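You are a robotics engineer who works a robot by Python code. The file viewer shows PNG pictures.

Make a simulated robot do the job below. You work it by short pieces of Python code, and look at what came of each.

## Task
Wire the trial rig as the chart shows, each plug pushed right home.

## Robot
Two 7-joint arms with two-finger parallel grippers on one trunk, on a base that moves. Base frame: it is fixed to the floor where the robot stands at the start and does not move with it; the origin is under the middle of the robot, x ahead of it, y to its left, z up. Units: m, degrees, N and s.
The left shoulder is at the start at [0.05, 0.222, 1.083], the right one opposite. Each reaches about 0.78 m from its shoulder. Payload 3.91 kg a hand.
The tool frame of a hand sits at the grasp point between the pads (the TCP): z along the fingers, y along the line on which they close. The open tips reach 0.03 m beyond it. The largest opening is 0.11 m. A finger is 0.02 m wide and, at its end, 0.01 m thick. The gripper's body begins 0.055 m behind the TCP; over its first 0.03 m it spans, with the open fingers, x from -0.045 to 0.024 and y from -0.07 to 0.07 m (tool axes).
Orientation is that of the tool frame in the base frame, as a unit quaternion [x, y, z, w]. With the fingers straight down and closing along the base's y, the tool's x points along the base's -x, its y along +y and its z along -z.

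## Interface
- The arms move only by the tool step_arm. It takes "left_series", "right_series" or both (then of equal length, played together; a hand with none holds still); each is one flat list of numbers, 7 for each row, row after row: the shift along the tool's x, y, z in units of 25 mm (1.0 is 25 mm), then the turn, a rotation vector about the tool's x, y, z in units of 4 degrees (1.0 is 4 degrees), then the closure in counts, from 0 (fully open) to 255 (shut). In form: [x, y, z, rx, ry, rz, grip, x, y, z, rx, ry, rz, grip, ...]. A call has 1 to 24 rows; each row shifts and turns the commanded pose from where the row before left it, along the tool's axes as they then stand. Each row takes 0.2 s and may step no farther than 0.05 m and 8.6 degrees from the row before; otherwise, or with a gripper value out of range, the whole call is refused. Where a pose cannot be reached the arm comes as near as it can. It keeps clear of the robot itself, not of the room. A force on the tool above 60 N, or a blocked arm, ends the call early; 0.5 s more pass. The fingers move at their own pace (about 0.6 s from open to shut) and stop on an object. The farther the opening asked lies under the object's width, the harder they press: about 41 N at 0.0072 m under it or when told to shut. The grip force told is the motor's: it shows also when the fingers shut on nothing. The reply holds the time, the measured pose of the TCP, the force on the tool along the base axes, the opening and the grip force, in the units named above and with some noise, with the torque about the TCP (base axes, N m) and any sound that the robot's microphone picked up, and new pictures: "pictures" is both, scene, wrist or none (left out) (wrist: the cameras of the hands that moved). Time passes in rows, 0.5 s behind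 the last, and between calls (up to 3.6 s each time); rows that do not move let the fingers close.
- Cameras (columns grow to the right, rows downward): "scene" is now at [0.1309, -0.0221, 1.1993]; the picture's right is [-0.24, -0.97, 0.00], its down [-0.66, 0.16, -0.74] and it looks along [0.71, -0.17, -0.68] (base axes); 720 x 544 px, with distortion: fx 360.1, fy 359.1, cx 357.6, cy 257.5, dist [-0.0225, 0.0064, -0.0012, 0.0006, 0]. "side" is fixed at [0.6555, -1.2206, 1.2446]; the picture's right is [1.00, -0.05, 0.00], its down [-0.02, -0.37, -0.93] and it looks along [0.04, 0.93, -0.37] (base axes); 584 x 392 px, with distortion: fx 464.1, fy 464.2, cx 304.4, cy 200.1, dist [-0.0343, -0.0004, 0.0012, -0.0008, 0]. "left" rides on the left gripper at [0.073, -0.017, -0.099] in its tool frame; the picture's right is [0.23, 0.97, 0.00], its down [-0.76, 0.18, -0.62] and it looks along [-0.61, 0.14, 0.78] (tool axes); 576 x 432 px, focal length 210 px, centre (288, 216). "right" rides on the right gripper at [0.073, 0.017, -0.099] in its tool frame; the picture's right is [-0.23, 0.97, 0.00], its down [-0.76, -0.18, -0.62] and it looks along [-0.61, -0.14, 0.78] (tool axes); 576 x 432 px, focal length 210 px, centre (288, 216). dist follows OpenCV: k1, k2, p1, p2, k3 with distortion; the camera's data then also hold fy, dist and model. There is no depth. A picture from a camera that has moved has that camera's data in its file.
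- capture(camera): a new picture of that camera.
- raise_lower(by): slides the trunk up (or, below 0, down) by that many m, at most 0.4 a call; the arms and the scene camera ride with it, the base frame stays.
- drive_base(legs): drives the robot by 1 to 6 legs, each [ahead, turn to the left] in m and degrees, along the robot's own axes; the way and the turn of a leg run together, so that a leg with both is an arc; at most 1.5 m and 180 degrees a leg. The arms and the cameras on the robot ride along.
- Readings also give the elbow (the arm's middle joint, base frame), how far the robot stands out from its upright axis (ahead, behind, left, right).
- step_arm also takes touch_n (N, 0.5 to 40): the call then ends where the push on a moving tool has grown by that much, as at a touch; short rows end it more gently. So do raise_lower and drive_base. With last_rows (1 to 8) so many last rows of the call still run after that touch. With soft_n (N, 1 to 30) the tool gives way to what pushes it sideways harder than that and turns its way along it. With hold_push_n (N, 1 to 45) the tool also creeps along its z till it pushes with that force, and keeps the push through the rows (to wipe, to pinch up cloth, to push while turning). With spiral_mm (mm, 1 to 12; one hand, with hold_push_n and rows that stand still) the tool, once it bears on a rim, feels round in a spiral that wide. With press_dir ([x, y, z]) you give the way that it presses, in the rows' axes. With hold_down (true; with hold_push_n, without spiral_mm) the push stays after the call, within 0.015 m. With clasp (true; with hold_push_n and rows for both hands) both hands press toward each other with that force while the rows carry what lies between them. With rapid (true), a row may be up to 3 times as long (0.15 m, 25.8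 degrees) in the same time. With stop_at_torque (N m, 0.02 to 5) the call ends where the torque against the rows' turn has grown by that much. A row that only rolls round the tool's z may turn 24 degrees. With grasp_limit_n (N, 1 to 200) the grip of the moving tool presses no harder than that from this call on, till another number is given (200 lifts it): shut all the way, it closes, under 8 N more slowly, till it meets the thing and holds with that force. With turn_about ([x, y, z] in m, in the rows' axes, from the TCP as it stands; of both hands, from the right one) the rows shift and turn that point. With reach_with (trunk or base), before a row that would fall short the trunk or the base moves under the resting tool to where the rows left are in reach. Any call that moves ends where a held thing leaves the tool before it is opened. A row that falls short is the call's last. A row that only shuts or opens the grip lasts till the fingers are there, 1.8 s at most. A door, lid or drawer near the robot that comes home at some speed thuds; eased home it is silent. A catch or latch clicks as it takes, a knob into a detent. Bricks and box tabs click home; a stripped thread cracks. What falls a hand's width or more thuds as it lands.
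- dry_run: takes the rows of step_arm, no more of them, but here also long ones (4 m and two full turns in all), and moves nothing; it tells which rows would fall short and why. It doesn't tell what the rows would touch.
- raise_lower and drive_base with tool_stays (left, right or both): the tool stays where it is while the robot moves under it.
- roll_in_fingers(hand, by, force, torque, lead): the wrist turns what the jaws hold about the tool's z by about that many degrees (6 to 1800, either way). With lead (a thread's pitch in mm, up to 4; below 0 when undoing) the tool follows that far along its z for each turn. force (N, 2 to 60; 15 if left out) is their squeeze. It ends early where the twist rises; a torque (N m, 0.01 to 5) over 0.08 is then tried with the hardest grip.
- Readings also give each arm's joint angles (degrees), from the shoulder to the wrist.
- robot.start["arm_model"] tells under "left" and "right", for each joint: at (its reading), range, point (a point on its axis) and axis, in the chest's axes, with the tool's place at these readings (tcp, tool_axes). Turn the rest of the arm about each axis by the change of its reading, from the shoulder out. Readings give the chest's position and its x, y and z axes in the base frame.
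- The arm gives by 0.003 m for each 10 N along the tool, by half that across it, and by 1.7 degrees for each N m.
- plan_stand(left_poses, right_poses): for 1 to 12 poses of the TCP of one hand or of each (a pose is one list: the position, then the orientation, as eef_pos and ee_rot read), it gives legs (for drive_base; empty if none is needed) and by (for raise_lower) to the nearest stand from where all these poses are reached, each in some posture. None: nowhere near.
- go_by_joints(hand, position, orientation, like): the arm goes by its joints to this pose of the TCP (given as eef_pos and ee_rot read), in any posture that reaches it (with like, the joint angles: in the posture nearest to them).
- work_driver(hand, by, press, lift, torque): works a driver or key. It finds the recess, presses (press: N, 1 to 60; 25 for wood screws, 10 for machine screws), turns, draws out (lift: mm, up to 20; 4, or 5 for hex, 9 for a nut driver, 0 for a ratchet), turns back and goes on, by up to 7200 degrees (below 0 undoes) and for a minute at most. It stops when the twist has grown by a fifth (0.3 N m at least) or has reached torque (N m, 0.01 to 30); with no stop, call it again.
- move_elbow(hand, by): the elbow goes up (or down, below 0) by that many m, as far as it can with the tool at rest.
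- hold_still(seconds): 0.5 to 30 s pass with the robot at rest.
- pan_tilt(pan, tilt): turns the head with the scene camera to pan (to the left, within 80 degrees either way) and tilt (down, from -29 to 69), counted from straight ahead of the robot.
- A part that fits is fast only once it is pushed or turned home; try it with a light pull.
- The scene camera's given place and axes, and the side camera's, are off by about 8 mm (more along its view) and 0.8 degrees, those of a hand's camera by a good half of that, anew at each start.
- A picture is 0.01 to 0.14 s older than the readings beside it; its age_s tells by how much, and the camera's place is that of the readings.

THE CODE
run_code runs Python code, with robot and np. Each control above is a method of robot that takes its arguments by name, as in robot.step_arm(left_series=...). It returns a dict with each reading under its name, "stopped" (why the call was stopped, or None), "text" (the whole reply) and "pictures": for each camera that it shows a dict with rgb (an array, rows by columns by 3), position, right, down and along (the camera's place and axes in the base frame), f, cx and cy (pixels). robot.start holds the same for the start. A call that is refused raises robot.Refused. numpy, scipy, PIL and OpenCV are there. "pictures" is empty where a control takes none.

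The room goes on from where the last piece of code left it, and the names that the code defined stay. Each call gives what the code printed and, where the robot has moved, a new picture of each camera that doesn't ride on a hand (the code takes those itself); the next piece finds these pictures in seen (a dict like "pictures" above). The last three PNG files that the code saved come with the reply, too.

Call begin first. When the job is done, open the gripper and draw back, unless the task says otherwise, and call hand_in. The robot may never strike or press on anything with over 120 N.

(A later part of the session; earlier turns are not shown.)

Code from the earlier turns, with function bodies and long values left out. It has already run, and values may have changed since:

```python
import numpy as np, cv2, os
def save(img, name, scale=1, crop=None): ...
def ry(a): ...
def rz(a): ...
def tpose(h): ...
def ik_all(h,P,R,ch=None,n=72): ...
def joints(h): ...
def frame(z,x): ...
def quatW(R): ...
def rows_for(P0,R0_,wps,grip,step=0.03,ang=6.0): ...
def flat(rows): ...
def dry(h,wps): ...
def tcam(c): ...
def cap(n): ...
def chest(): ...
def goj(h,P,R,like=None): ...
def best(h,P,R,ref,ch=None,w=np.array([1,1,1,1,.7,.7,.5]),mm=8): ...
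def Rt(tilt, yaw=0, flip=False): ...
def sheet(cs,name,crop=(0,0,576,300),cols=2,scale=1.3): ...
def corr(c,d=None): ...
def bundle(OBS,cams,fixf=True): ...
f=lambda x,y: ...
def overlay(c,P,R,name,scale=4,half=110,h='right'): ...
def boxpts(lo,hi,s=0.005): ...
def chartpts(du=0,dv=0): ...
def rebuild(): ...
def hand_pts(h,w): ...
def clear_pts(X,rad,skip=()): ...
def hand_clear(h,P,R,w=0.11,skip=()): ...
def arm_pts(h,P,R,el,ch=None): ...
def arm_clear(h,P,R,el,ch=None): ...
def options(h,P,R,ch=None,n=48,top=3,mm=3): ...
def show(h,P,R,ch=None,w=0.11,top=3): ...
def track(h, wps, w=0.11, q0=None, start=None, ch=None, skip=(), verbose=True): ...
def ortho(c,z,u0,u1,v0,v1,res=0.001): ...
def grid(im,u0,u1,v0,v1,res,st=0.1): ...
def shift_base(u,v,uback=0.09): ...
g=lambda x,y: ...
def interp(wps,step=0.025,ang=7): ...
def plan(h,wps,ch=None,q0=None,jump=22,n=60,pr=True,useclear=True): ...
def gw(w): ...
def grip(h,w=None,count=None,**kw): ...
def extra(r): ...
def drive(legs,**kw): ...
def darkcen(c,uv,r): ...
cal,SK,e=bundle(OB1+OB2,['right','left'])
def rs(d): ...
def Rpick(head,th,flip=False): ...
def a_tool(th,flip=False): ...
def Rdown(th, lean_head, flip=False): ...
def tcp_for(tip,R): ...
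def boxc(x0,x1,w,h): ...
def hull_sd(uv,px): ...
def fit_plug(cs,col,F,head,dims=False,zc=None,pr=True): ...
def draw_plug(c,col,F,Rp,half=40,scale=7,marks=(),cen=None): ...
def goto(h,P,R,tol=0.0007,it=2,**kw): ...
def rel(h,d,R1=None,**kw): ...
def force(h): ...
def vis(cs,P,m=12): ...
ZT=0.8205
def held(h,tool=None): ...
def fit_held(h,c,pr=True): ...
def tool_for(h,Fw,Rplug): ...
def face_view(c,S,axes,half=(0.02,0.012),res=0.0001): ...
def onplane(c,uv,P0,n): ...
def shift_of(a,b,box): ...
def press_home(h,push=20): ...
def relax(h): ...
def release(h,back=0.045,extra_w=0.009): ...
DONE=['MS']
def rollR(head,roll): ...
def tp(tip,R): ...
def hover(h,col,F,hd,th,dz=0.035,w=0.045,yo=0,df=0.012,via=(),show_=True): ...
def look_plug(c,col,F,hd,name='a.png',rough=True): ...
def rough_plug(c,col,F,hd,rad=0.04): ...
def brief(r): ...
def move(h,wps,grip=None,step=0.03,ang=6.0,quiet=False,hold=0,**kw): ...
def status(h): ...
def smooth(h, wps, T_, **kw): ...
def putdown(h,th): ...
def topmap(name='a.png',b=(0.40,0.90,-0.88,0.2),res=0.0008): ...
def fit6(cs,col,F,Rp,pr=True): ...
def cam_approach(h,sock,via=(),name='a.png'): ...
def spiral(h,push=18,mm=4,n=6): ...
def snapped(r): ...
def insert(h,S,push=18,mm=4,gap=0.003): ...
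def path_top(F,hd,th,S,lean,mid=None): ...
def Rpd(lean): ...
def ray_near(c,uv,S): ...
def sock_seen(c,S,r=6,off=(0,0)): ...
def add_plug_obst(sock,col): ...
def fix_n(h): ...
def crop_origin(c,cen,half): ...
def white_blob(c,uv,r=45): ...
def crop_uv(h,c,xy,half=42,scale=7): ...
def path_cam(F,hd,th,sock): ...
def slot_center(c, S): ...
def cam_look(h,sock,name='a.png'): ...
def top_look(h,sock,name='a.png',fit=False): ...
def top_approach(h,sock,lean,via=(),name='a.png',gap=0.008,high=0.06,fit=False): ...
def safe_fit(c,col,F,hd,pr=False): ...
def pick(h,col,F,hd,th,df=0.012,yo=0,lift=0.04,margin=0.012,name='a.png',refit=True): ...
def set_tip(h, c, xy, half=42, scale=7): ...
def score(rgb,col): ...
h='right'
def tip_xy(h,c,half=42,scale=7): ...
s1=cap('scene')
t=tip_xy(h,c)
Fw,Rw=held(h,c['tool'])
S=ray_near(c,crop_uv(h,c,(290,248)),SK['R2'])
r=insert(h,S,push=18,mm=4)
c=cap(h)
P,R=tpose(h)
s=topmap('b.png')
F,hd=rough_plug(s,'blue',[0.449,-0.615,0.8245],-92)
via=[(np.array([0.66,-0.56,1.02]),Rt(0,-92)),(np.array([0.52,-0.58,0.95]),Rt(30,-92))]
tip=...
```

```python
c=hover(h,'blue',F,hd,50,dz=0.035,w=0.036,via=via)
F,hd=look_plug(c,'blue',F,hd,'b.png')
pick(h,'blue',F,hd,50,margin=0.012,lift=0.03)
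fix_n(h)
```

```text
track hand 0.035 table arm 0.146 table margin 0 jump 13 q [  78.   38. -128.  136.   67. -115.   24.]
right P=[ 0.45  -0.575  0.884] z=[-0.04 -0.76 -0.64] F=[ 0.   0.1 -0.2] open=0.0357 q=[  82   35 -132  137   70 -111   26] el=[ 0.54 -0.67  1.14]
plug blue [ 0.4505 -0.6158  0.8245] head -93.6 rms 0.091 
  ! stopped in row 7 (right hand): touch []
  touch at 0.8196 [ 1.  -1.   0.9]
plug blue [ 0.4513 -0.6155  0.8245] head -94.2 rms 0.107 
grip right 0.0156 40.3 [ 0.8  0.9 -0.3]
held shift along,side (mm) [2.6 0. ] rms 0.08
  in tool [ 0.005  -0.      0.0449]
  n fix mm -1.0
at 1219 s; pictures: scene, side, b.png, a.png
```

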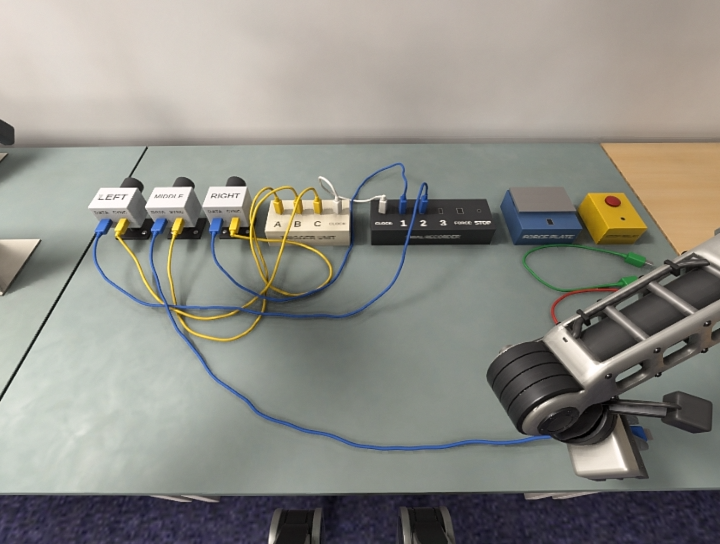

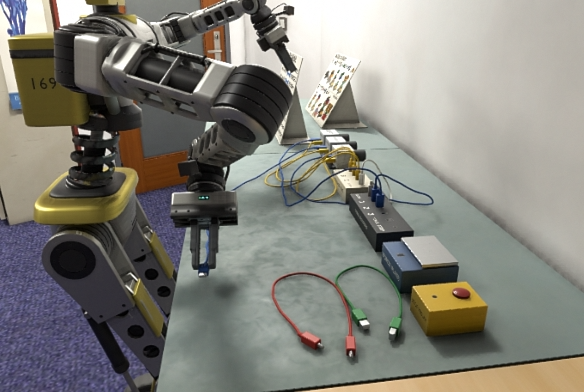

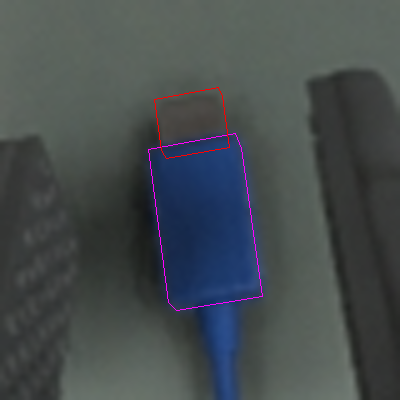

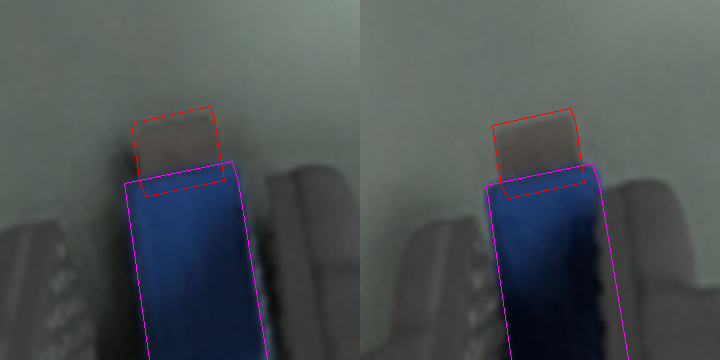

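```python
wps=[tool_for(h,[0.48,-0.59,0.93],rz(-93)@ry(30)),tool_for(h,[0.62,-0.60,1.0],rz(-90)@ry(45)),tool_for(h,[0.74,-0.635,1.0],rz(-85)@ry(45))]
tr=track(h,wps,w=0.016);t_=dry(h,wps);print(t_)
assert tr and t_.startswith('every') and tr[0][0]>0.01
move(h,wps,step=0.015,ang=5,hold=1)
move(h,[tool_for(h,[0.79,-0.67,0.99],rz(-80)@ry(45))],step=0.012,ang=4,touch_n=5.5,hold=1)
s1=cap('scene');save(s1,'c.png',1.5)
via=[tool_for(h,[0.77,-0.54,0.96],rz(-90)@ry(75))]
c=top_approach(h,'R3',90,via=via,high=0.05)
s=topmap('b.png')
```

```text
unreachable at [ 0.466  -0.5772  0.9161]
right hand would fall short: row 1, 2, 3 (row 1: joint 4 at its end (1 is at the shoulder); short by 0.01 m and 3.0 degrees; another posture of the arm reaches the last pose; with reach_with the robot looks for a place from which the rows are in reach)
Traceback (most recent call last):
  File "code156", line 3, in <module>
    assert tr and t_.startswith('every') and tr[0][0]>0.01
           ^^^^^^^^^^^^^^^^^^^^^^^^^^^^^^^^^^^^^^^^^^^^^^^
AssertionError
at 1219 s; pictures: scene, side
```

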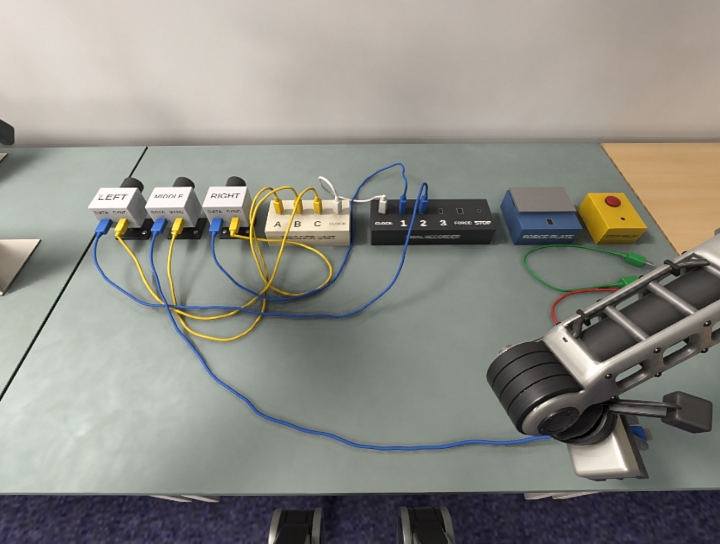

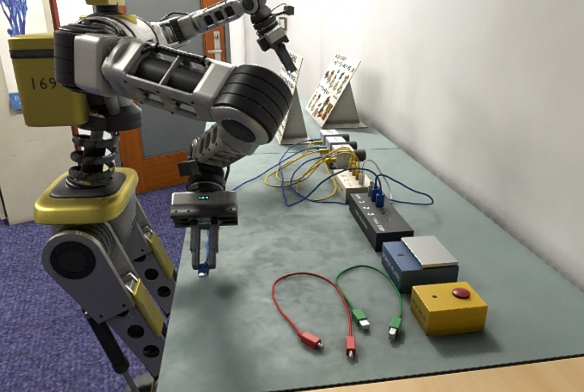

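```python
wps=[tool_for(h,[0.53,-0.61,0.89],rz(-93)@ry(20)),tool_for(h,[0.62,-0.605,0.98],rz(-90)@ry(45)),tool_for(h,[0.74,-0.635,1.0],rz(-85)@ry(45))]
tr=track(h,wps,w=0.016);t_=dry(h,wps);print(t_)
assert tr and t_.startswith('every') and tr[0][0]>0.01
move(h,wps,step=0.015,ang=5,hold=1)
move(h,[tool_for(h,[0.79,-0.67,0.99],rz(-80)@ry(45))],step=0.012,ang=4,touch_n=5.5,hold=1)
s1=cap('scene');save(s1,'c.png',1.5)
via=[tool_for(h,[0.77,-0.54,0.96],rz(-90)@ry(75))]
c=top_approach(h,'R3',90,via=via,high=0.05)
s=topmap('b.png')
```

```text
track hand 0.041 table arm 0.163 table margin 7 jump 6 q [100.  55. -96.  87.  91. -95. -63.]
every row is in reach
right P=[ 0.74  -0.625  1.043] z=[ 0.01 -0.09 -1.  ] F=[-0.4  0.2  0.6] open=0.0156 q=[ 108   54 -108   88   96  -90  -63] el=[ 0.48 -0.74  1.25]
right P=[ 0.786 -0.661  1.032] z=[ 0.01 -0.09 -1.  ] F=[0.7 0.  0.1] open=0.0156 q=[ 106   48 -110   69   98  -87  -81] el=[ 0.51 -0.72  1.24]
  track hand 0.026 rec arm 0.205 table margin 28 jump 4 q [ 80.  34. -98.  55. 133. -65. -84.]
every row is in reach
right P=[ 0.819 -0.462  0.917] z=[-0.    0.65 -0.76] F=[ 0.3 -0.5 -0.1] open=0.0156 q=[ 77  34 -93  54 129 -66 -84] el=[ 0.55 -0.66  1.13]
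nominal [ 0.8194 -0.4362  0.8629] tip [ 0.8191 -0.437   0.8698] axis [ 0.     0.005 -1.   ]
at 1232 s; pictures: scene, side, c.png, a.png, b.png
```

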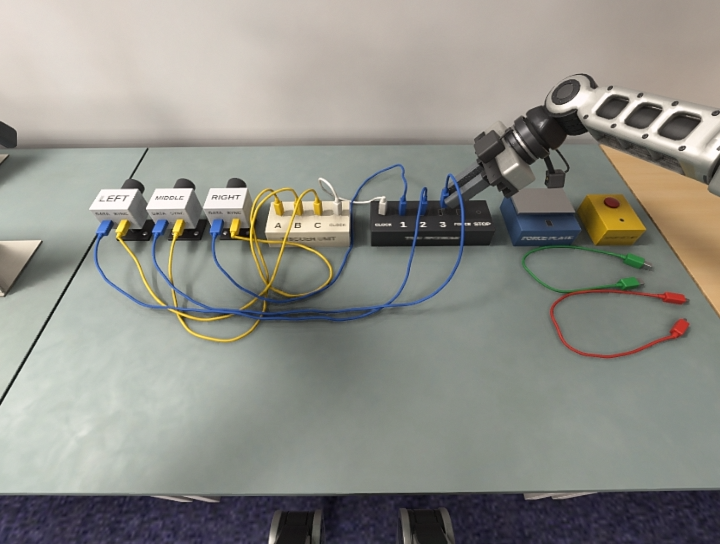

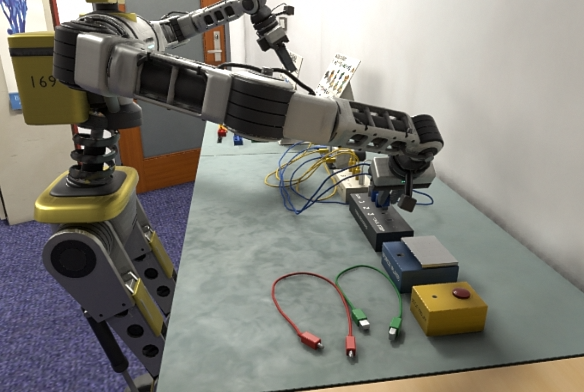

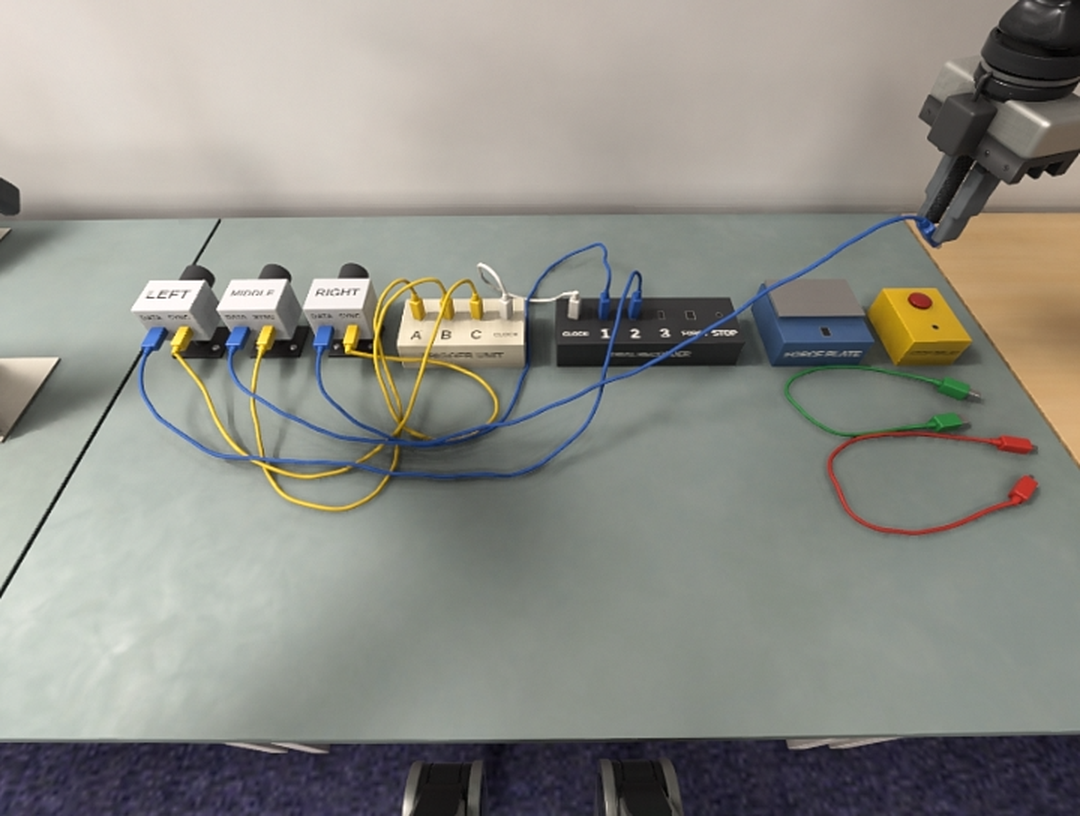

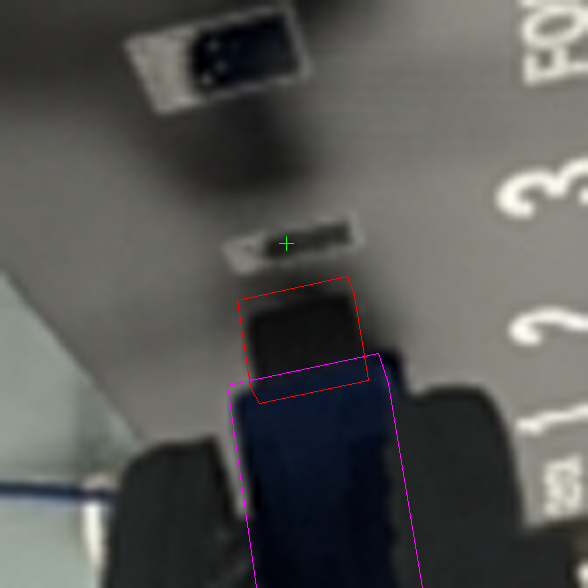

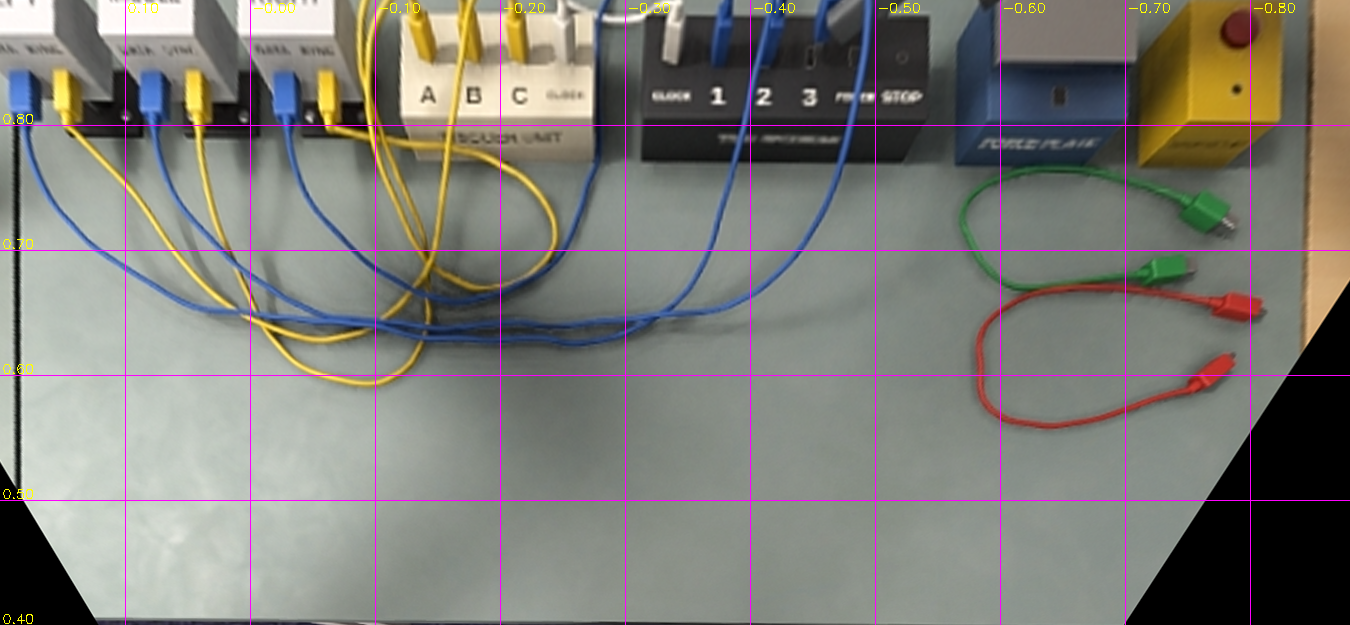

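```python
t=tip_xy(h,c)
S=ray_near(c,crop_uv(h,c,(293,245)),SK['R3']);print(S)
set_tip(h,c,t+[5,4])
r=insert(h,S,push=18,mm=4)
c=top_look(h,'R3')
assert snapped(r)
release(h,extra_w=0.008)
DONE.append('R3');add_plug_obst('R3','blue')
c=cap(h);save(c,'c.png',2)
P,R=tpose(h);move(h,[(P-0.05*R[:,2]+[-0.0,-0.01,0.02],None)],step=0.015)
s=topmap('b.png')
```

```text
[ 0.8187 -0.4359  0.8631]
tip moved [-0.5 -0.   0.6] in tool [0.005  0.0005 0.0439]
spiral ('stopped in row 6 (right hand): it sank and bears again, or is held from two sides', ['the right tool went since the first touch: [0.0002, -0.0016, -0.008]', 'heard: snap']) | face [ 0.8191 -0.4346  0.8627] F [-2.9 -1.   1.9] open 0.0156
  body face short of the socket face by -0.5 mm
nominal [ 0.8194 -0.4362  0.8629] tip [ 0.8191 -0.4341  0.8527] axis [-0.     0.05  -0.999]
grip right 0.0234 0.1 [0.7 0.1 0.5]
right P=[ 0.821 -0.535  0.987] z=[-0.01  0.68 -0.74] F=[ 1.  -0.  -0.5] open=0.0234 q=[ 83  40 -89  49 131 -80 -89] el=[ 0.54 -0.69  1.16]
at 1242 s; pictures: scene, side, a.png, c.png, b.png
```

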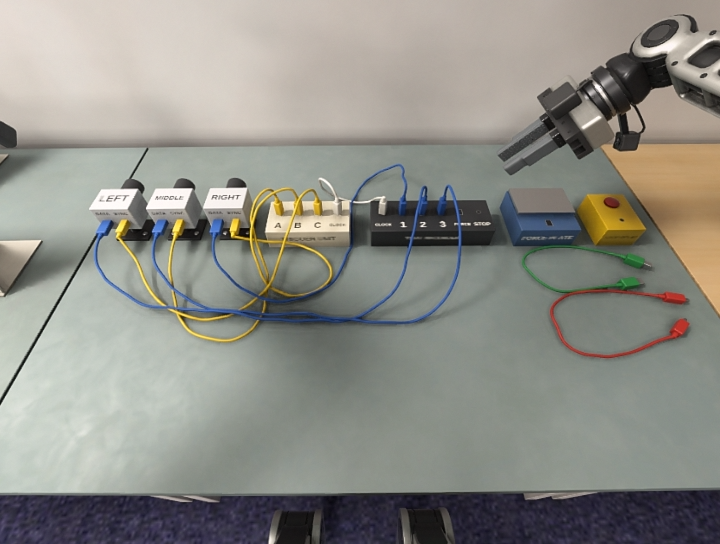

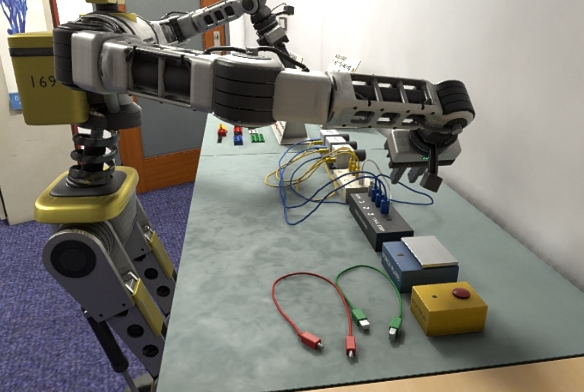

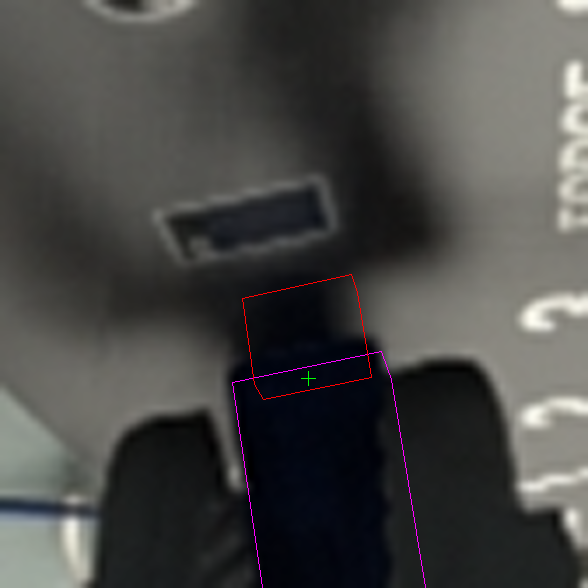

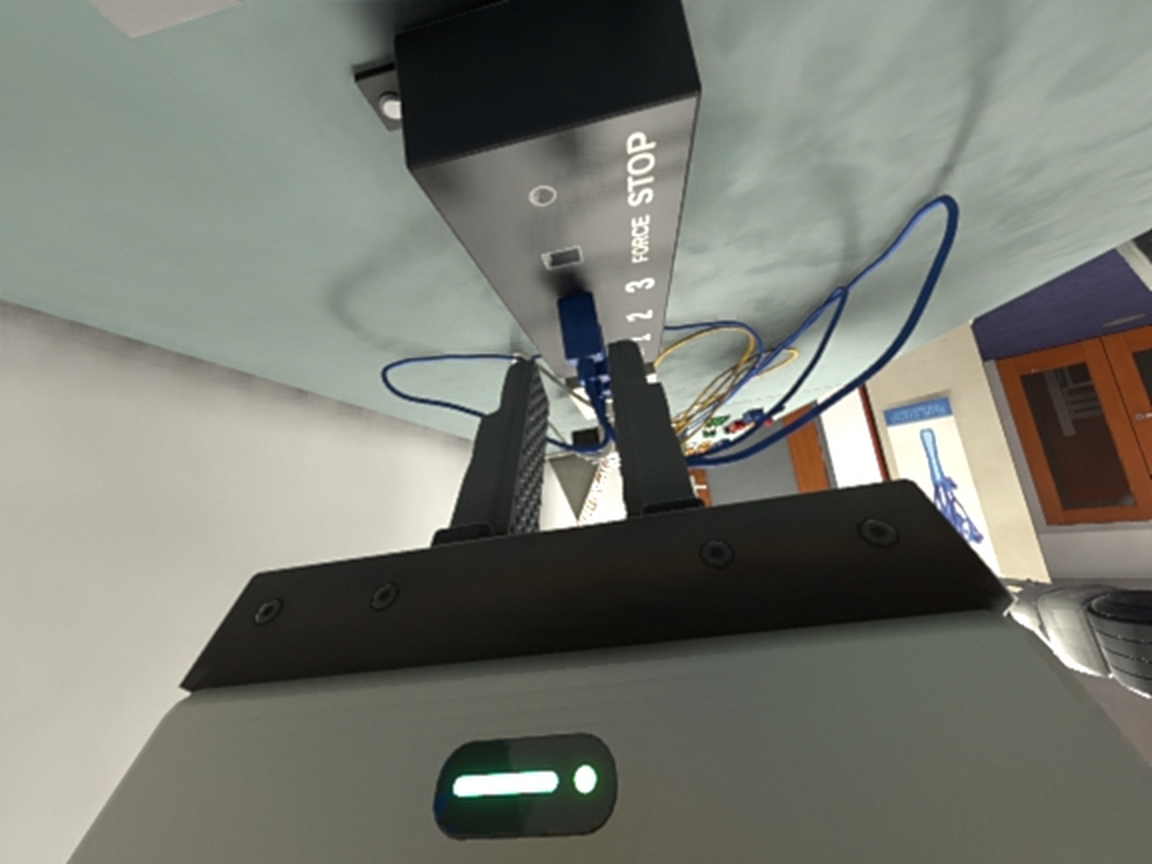

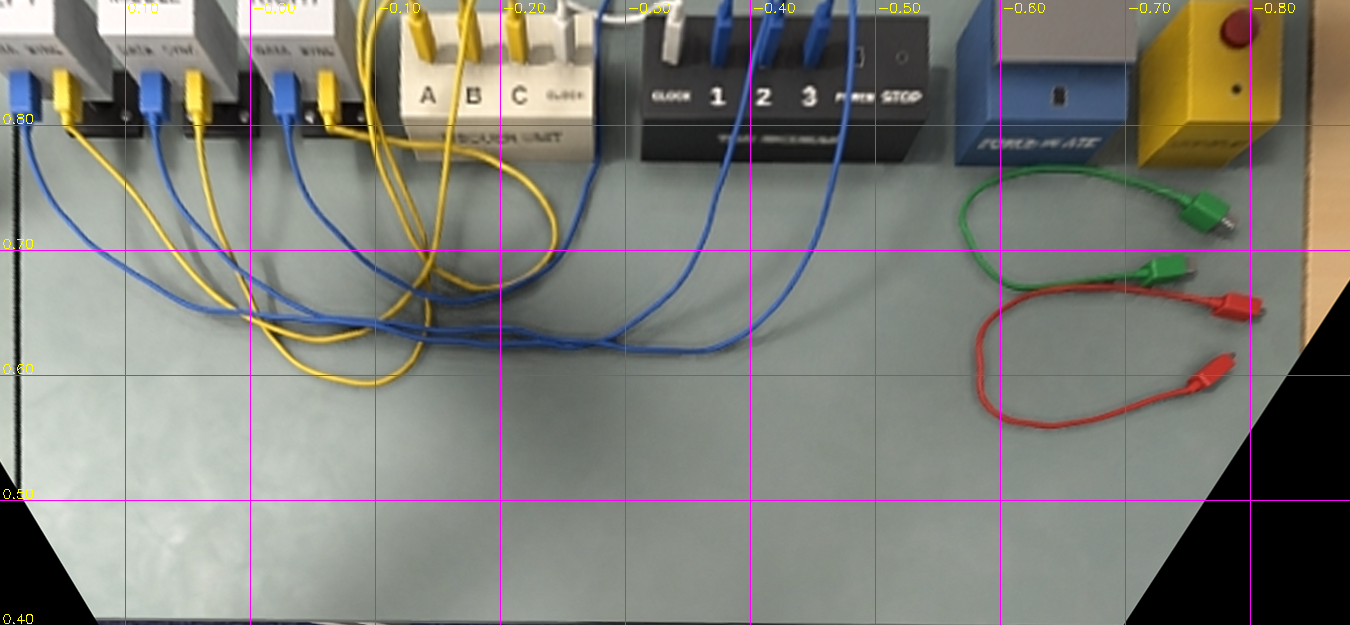

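```python
F,hd=rough_plug(s,'red',[0.612,-0.785,0.8265],-60,rad=0.025);print(F,hd)
via=[(np.array([0.72,-0.66,1.0]),Rt(0,-80))]
c=hover(h,'red',F,hd,0,dz=0.04,w=0.035,via=via)
F,hd=rough_plug(c,'red',F,hd,rad=0.025)
F,hd=look_plug(c,'red',F,hd,'a.png',rough=False);save(c,'b.png',2)
```

```text
[ 0.6079 -0.7766  0.8265] -52.890883712719585
  track hand 0.040 table arm 0.222 table margin 25 jump 15 q [  47.   87.  -66.  100.   85.  -71. -114.]
right P=[ 0.601 -0.767  0.892] z=[-0.  0. -1.] F=[-0.2  0.4 -0.1] open=0.0348 q=[  84   86 -105   99   86  -69 -114] el=[ 0.34 -0.81  1.18]
plug red [ 0.6125 -0.7797  0.8265] head -49.5 rms 0.135
at 1246 s; pictures: scene, side, a.png, b.png
```

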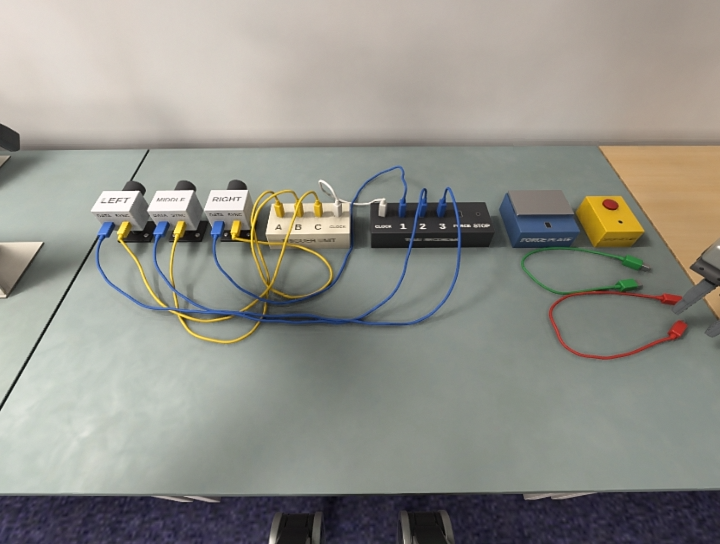

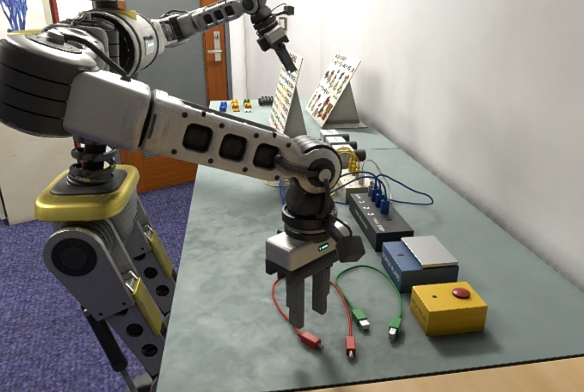

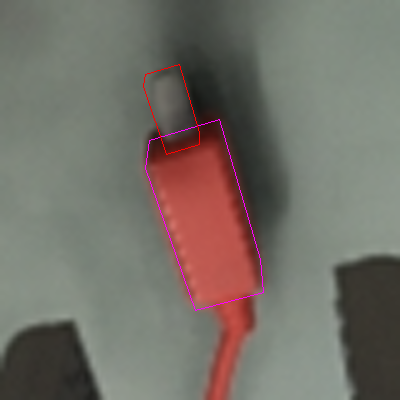

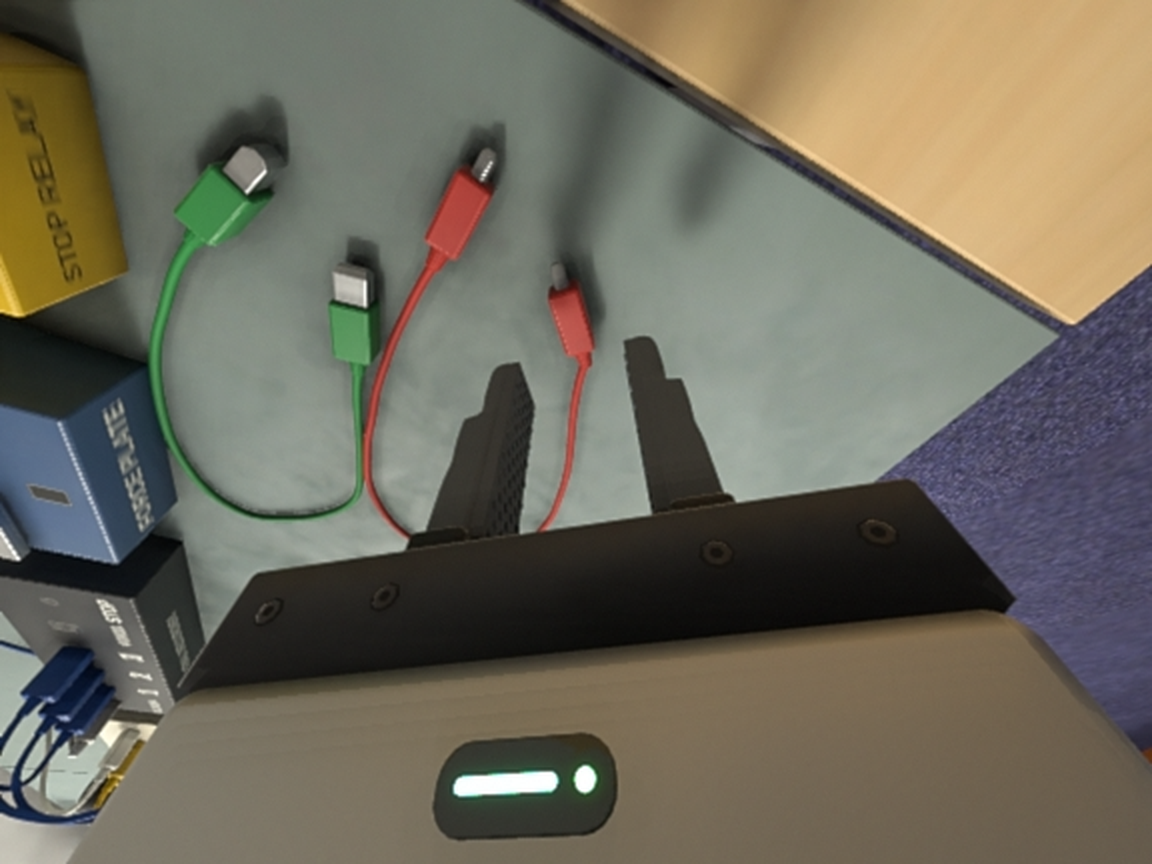

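```python
pick(h,'red',F,hd,0,refit=False,name=None,lift=0.025)
w2=[tp([0.55,-0.76,0.86],Rt(0,-70)),tp([0.50,-0.745,0.835],Rt(0,-90))]
tr=track(h,w2,w=0.016);t_=dry(h,w2);print(t_);assert tr and t_.startswith('every')
move(h,w2,step=0.015,ang=6,hold=2)
print(putdown(h,0))
s=cap('scene')
F,hd=rough_plug(s,'red',[0.655,-0.795,0.8265],-95,rad=0.03);print(F,hd)
c=hover(h,'red',F,hd,0,dz=0.04,w=0.035)
F,hd=rough_plug(c,'red',F,hd,rad=0.025)
F,hd=look_plug(c,'red',F,hd,'a.png',rough=False);save(c,'b.png',2)
```

```text
! stopped in row 10 (right hand): touch []
  touch at 0.8195 [ 0.6 -0.5 -0.5]
grip right 0.0116 40.8 [ 0.4 -0.4  0.1]
  in tool [0.0116 0.     0.023 ]
  track hand 0.014 table arm 0.196 table margin 26 jump 15 q [  82.  103. -112.  118.   77.  -63.  -72.]
every row is in reach
right P=[ 0.5   -0.748  0.863] z=[ 0.  0. -1.] F=[-0.3 -0.7  0.9] open=0.0116 q=[  75  102 -106  118   78  -62  -72] el=[ 0.25 -0.81  1.19]
grip right 0.0236 0.1 [-0.3  0.6  0. ]
[ 0.5    -0.7575  0.8276]
[ 0.6523 -0.7995  0.8265] -93.6363231670193
  track hand 0.040 table arm 0.222 table margin 26 jump 23 q [ 52.  77. -64.  84.  83. -78. -80.]
right P=[ 0.656 -0.789  0.89 ] z=[-0.  0. -1.] F=[-0.2  0.5 -0.8] open=0.0349 q=[ 77  77 -95  83  90 -72 -80] el=[ 0.38 -0.8   1.17]
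plug red [ 0.6538 -0.8034  0.8265] head -100.6 rms 0.191
at 1262 s; pictures: scene, side, a.png, b.png
```

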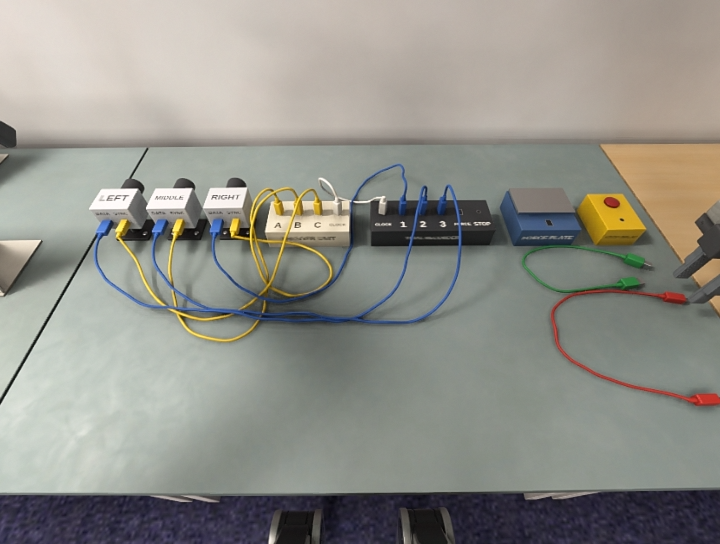

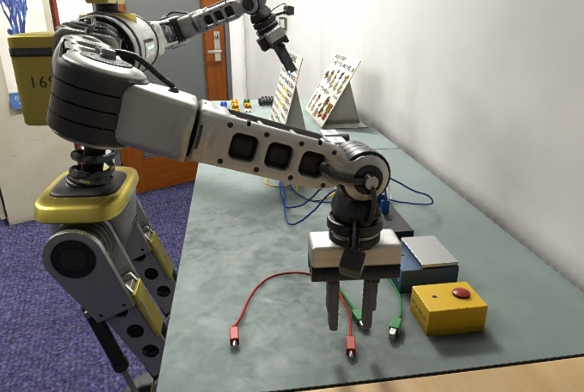

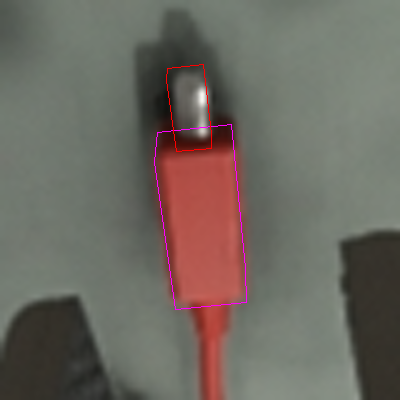

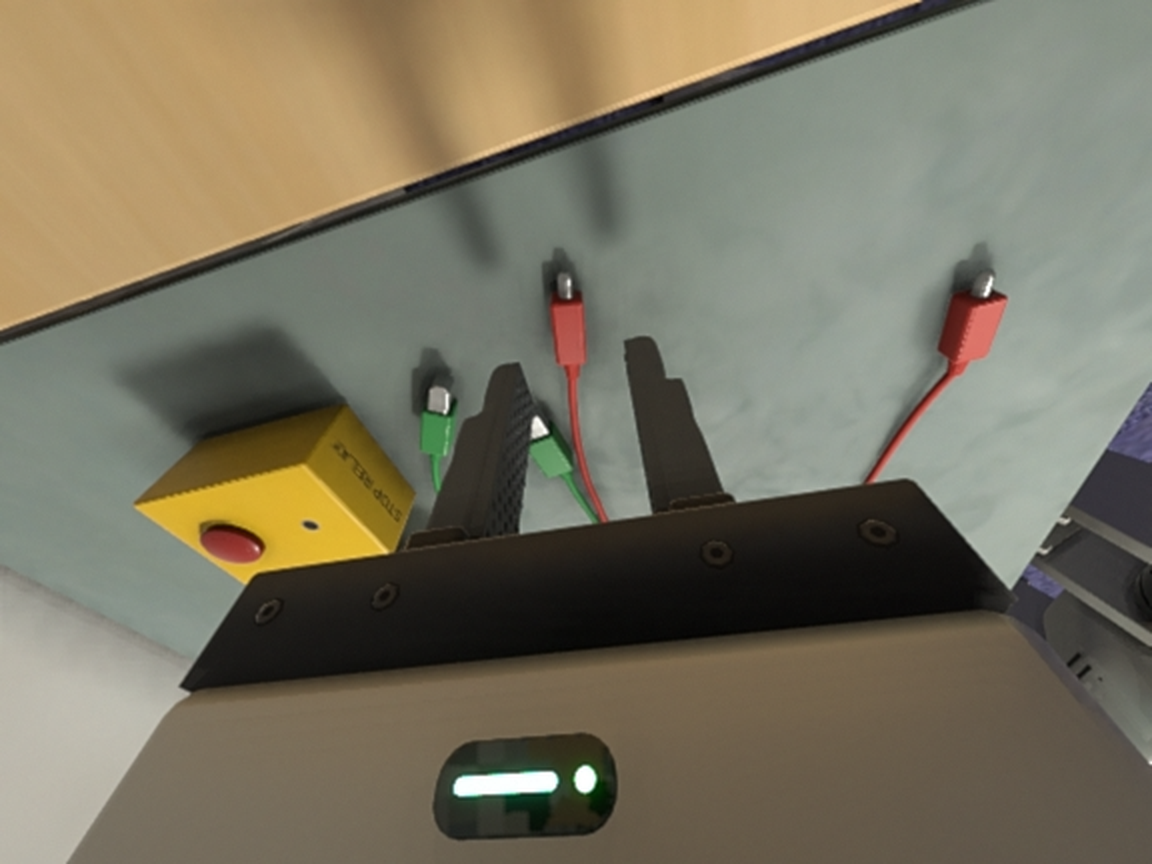

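```python
pick(h,'red',F,hd,0,refit=False,name=None,lift=0.025)
w2=[tp([0.61,-0.80,0.86],Rt(0,-90)),tp([0.565,-0.785,0.835],Rt(0,-85))]
tr=track(h,w2,w=0.016);t_=dry(h,w2);print(t_);assert tr and t_.startswith('every')
move(h,w2,step=0.015,ang=6,hold=2)
print(putdown(h,0))
s=topmap('c.png')
F,hd=rough_plug(s,'green',[0.687,-0.745,0.827],-82,rad=0.028);print(F,hd)
tip=F-0.012*rz(hd)[:,0];tip[2]=ZT+0.009
print(hand_clear(h,*tp(tip,Rt(50,hd)),0.028,('table',)))
c=hover(h,'green',F,hd,50,dz=0.04,w=0.035,via=[(np.array([0.62,-0.75,0.94]),Rt(25,-85))])
F,hd=rough_plug(c,'green',F,hd,rad=0.025)
F,hd=look_plug(c,'green',F,hd,'a.png',rough=False);save(c,'b.png',2)
```

```text
! stopped in row 7 (right hand): touch []
  touch at 0.8198 [-0.3  0.1 -0.6]
grip right 0.0119 41.3 [-0.4 -0.5  0.3]
  in tool [0.0099 0.     0.0252]
  track hand 0.014 table arm 0.196 table margin 44 jump 72 q [-15.  96. -17. 100.  91. -57. -85.]
every row is in reach
right P=[ 0.567 -0.788  0.865] z=[-0.   -0.01 -1.  ] F=[-0.2 -0.4  0. ] open=0.0119 q=[  73   92 -100  100   85  -64  -85] el=[ 0.31 -0.81  1.19]
  ! stopped in row 9 (right hand): touch []
grip right 0.0241 0.0 [-0.7 -0.  -0.6]
[ 0.5649 -0.7935  0.8258]
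[ 0.6851 -0.7385  0.827 ] -73.46927844596036
(0.04162125378351665, 'fp')
  track hand 0.040 table arm 0.151 table margin 8 jump 105 q [  30.   53.  -49.  106.   10. -107.  -72.]
right P=[ 0.675 -0.704  0.887] z=[ 0.22 -0.73 -0.65] F=[-0.  -0.3  0.5] open=0.0344 q=[  71   59 -103  106   33  -98  -48] el=[ 0.46 -0.76  1.13]
plug green [ 0.6887 -0.7426  0.827 ] head -80.3 rms 0.113
at 1279 s; pictures: scene, side, c.png, a.png, b.png
```

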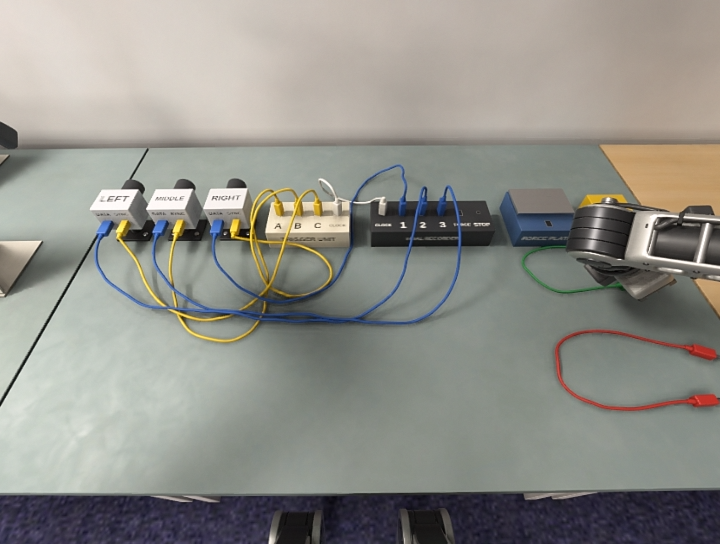

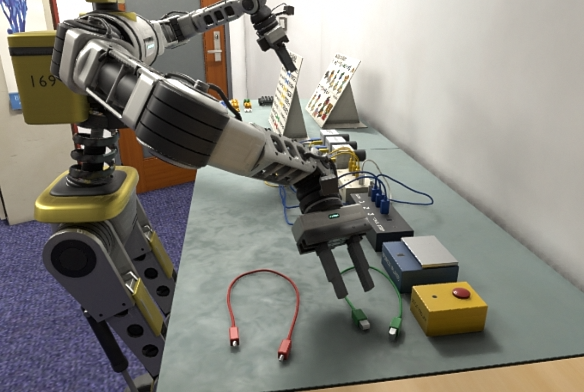

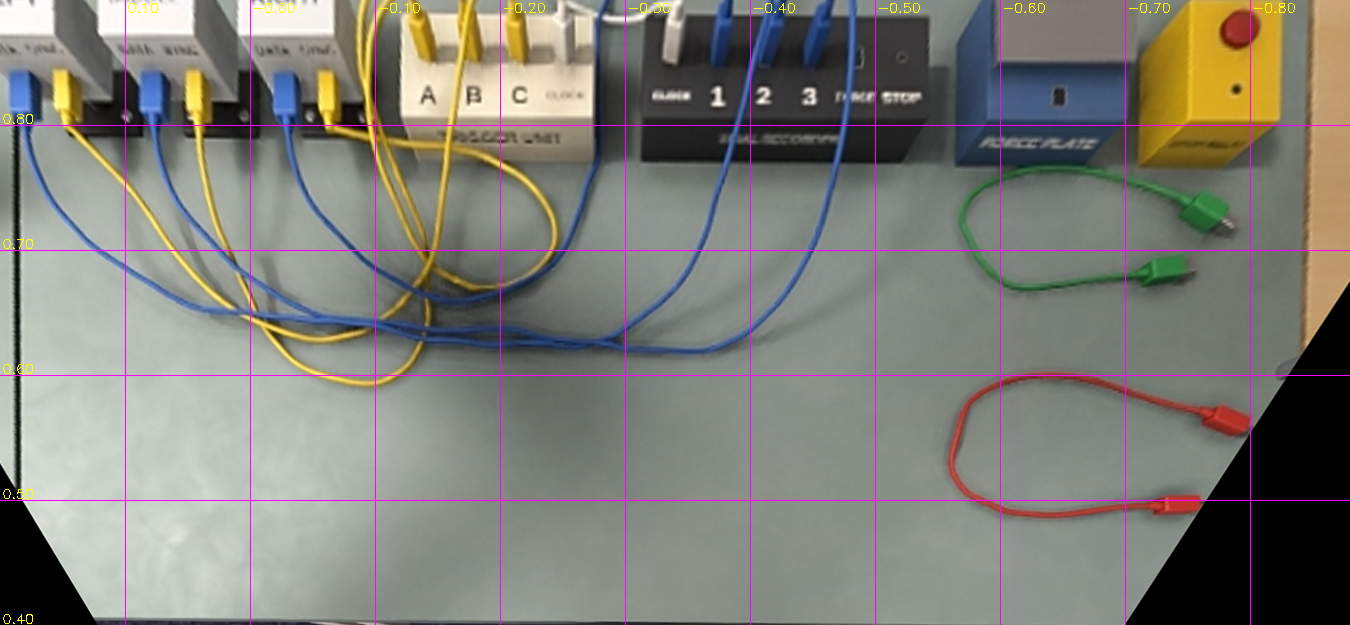

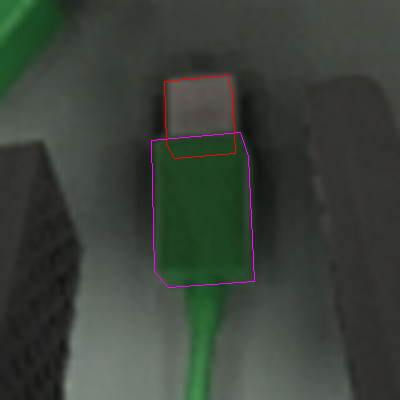

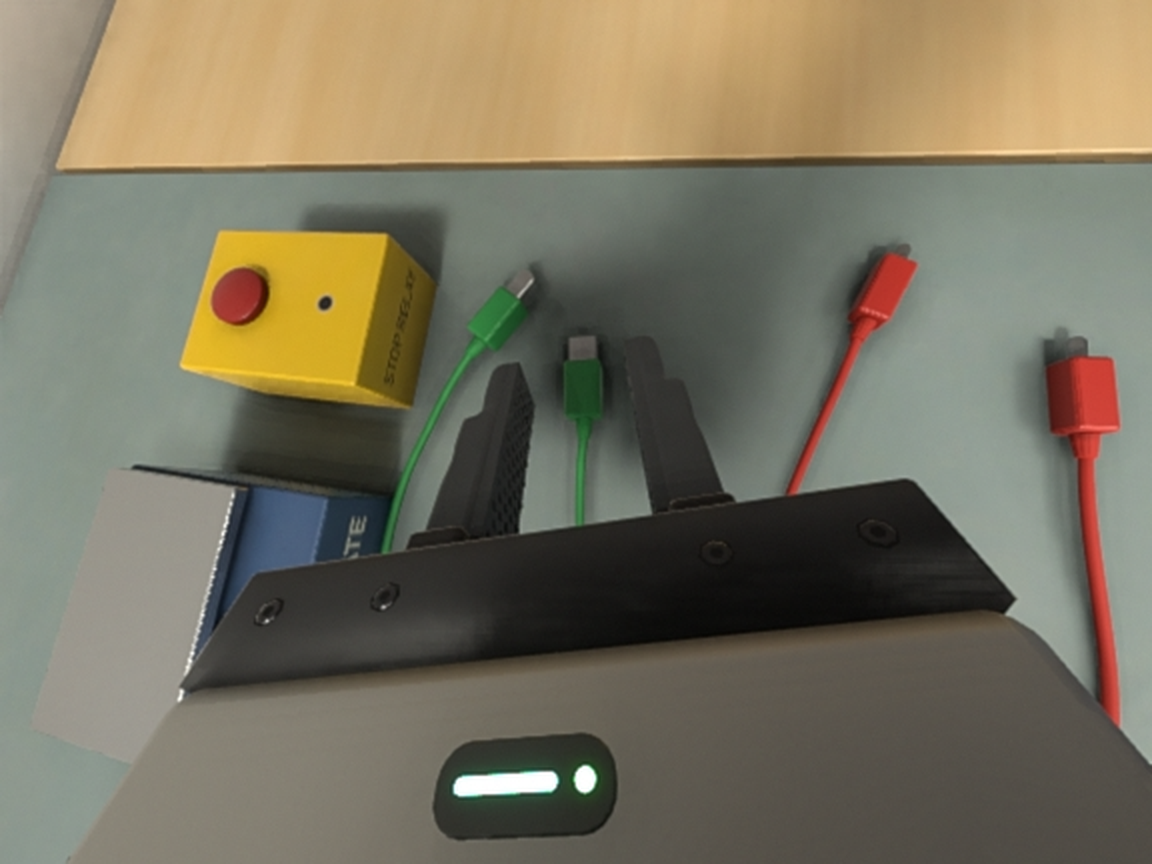

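```python
pick(h,'green',F,hd,50,margin=0.012,lift=0.04)
fix_n(h)
wps=[tool_for(h,[0.66,-0.66,0.95],rz(-85)@ry(45)),tool_for(h,[0.61,-0.52,0.96],Rpd(90)),tool_for(h,[0.57,-0.45,0.95],Rpd(90))]
tr=track(h,wps,w=0.016);t_=dry(h,wps);print(t_)
assert tr and t_.startswith('every') and tr[0][0]>0.01
move(h,wps,step=0.015,ang=5,hold=2)
s=topmap('b.png')
```

```text
! stopped in row 8 (right hand): touch []
  touch at 0.8207 [-0.3  0.   0. ]
plug green [ 0.6879 -0.7414  0.827 ] head -81.4 rms 0.147 
grip right 0.0149 40.8 [0.3 1.2 0.2]
held shift along,side (mm) [ 3.6 -0.4] rms 0.096
  in tool [0.0085 0.0004 0.043 ]
  n fix mm 0.6
  track hand 0.052 table arm 0.178 table margin 15 jump 7 q [ 40.  76. -48. 129. 106. -62. -49.]
every row is in reach
right P=[ 0.569 -0.473  0.99 ] z=[-0.01  0.65 -0.76] F=[-0.2 -0.4 -0.2] open=0.0149 q=[ 66  80 -76 129 111 -57 -51] el=[ 0.37 -0.8   1.16]
at 1294 s; pictures: scene, side, a.png, b.png
```

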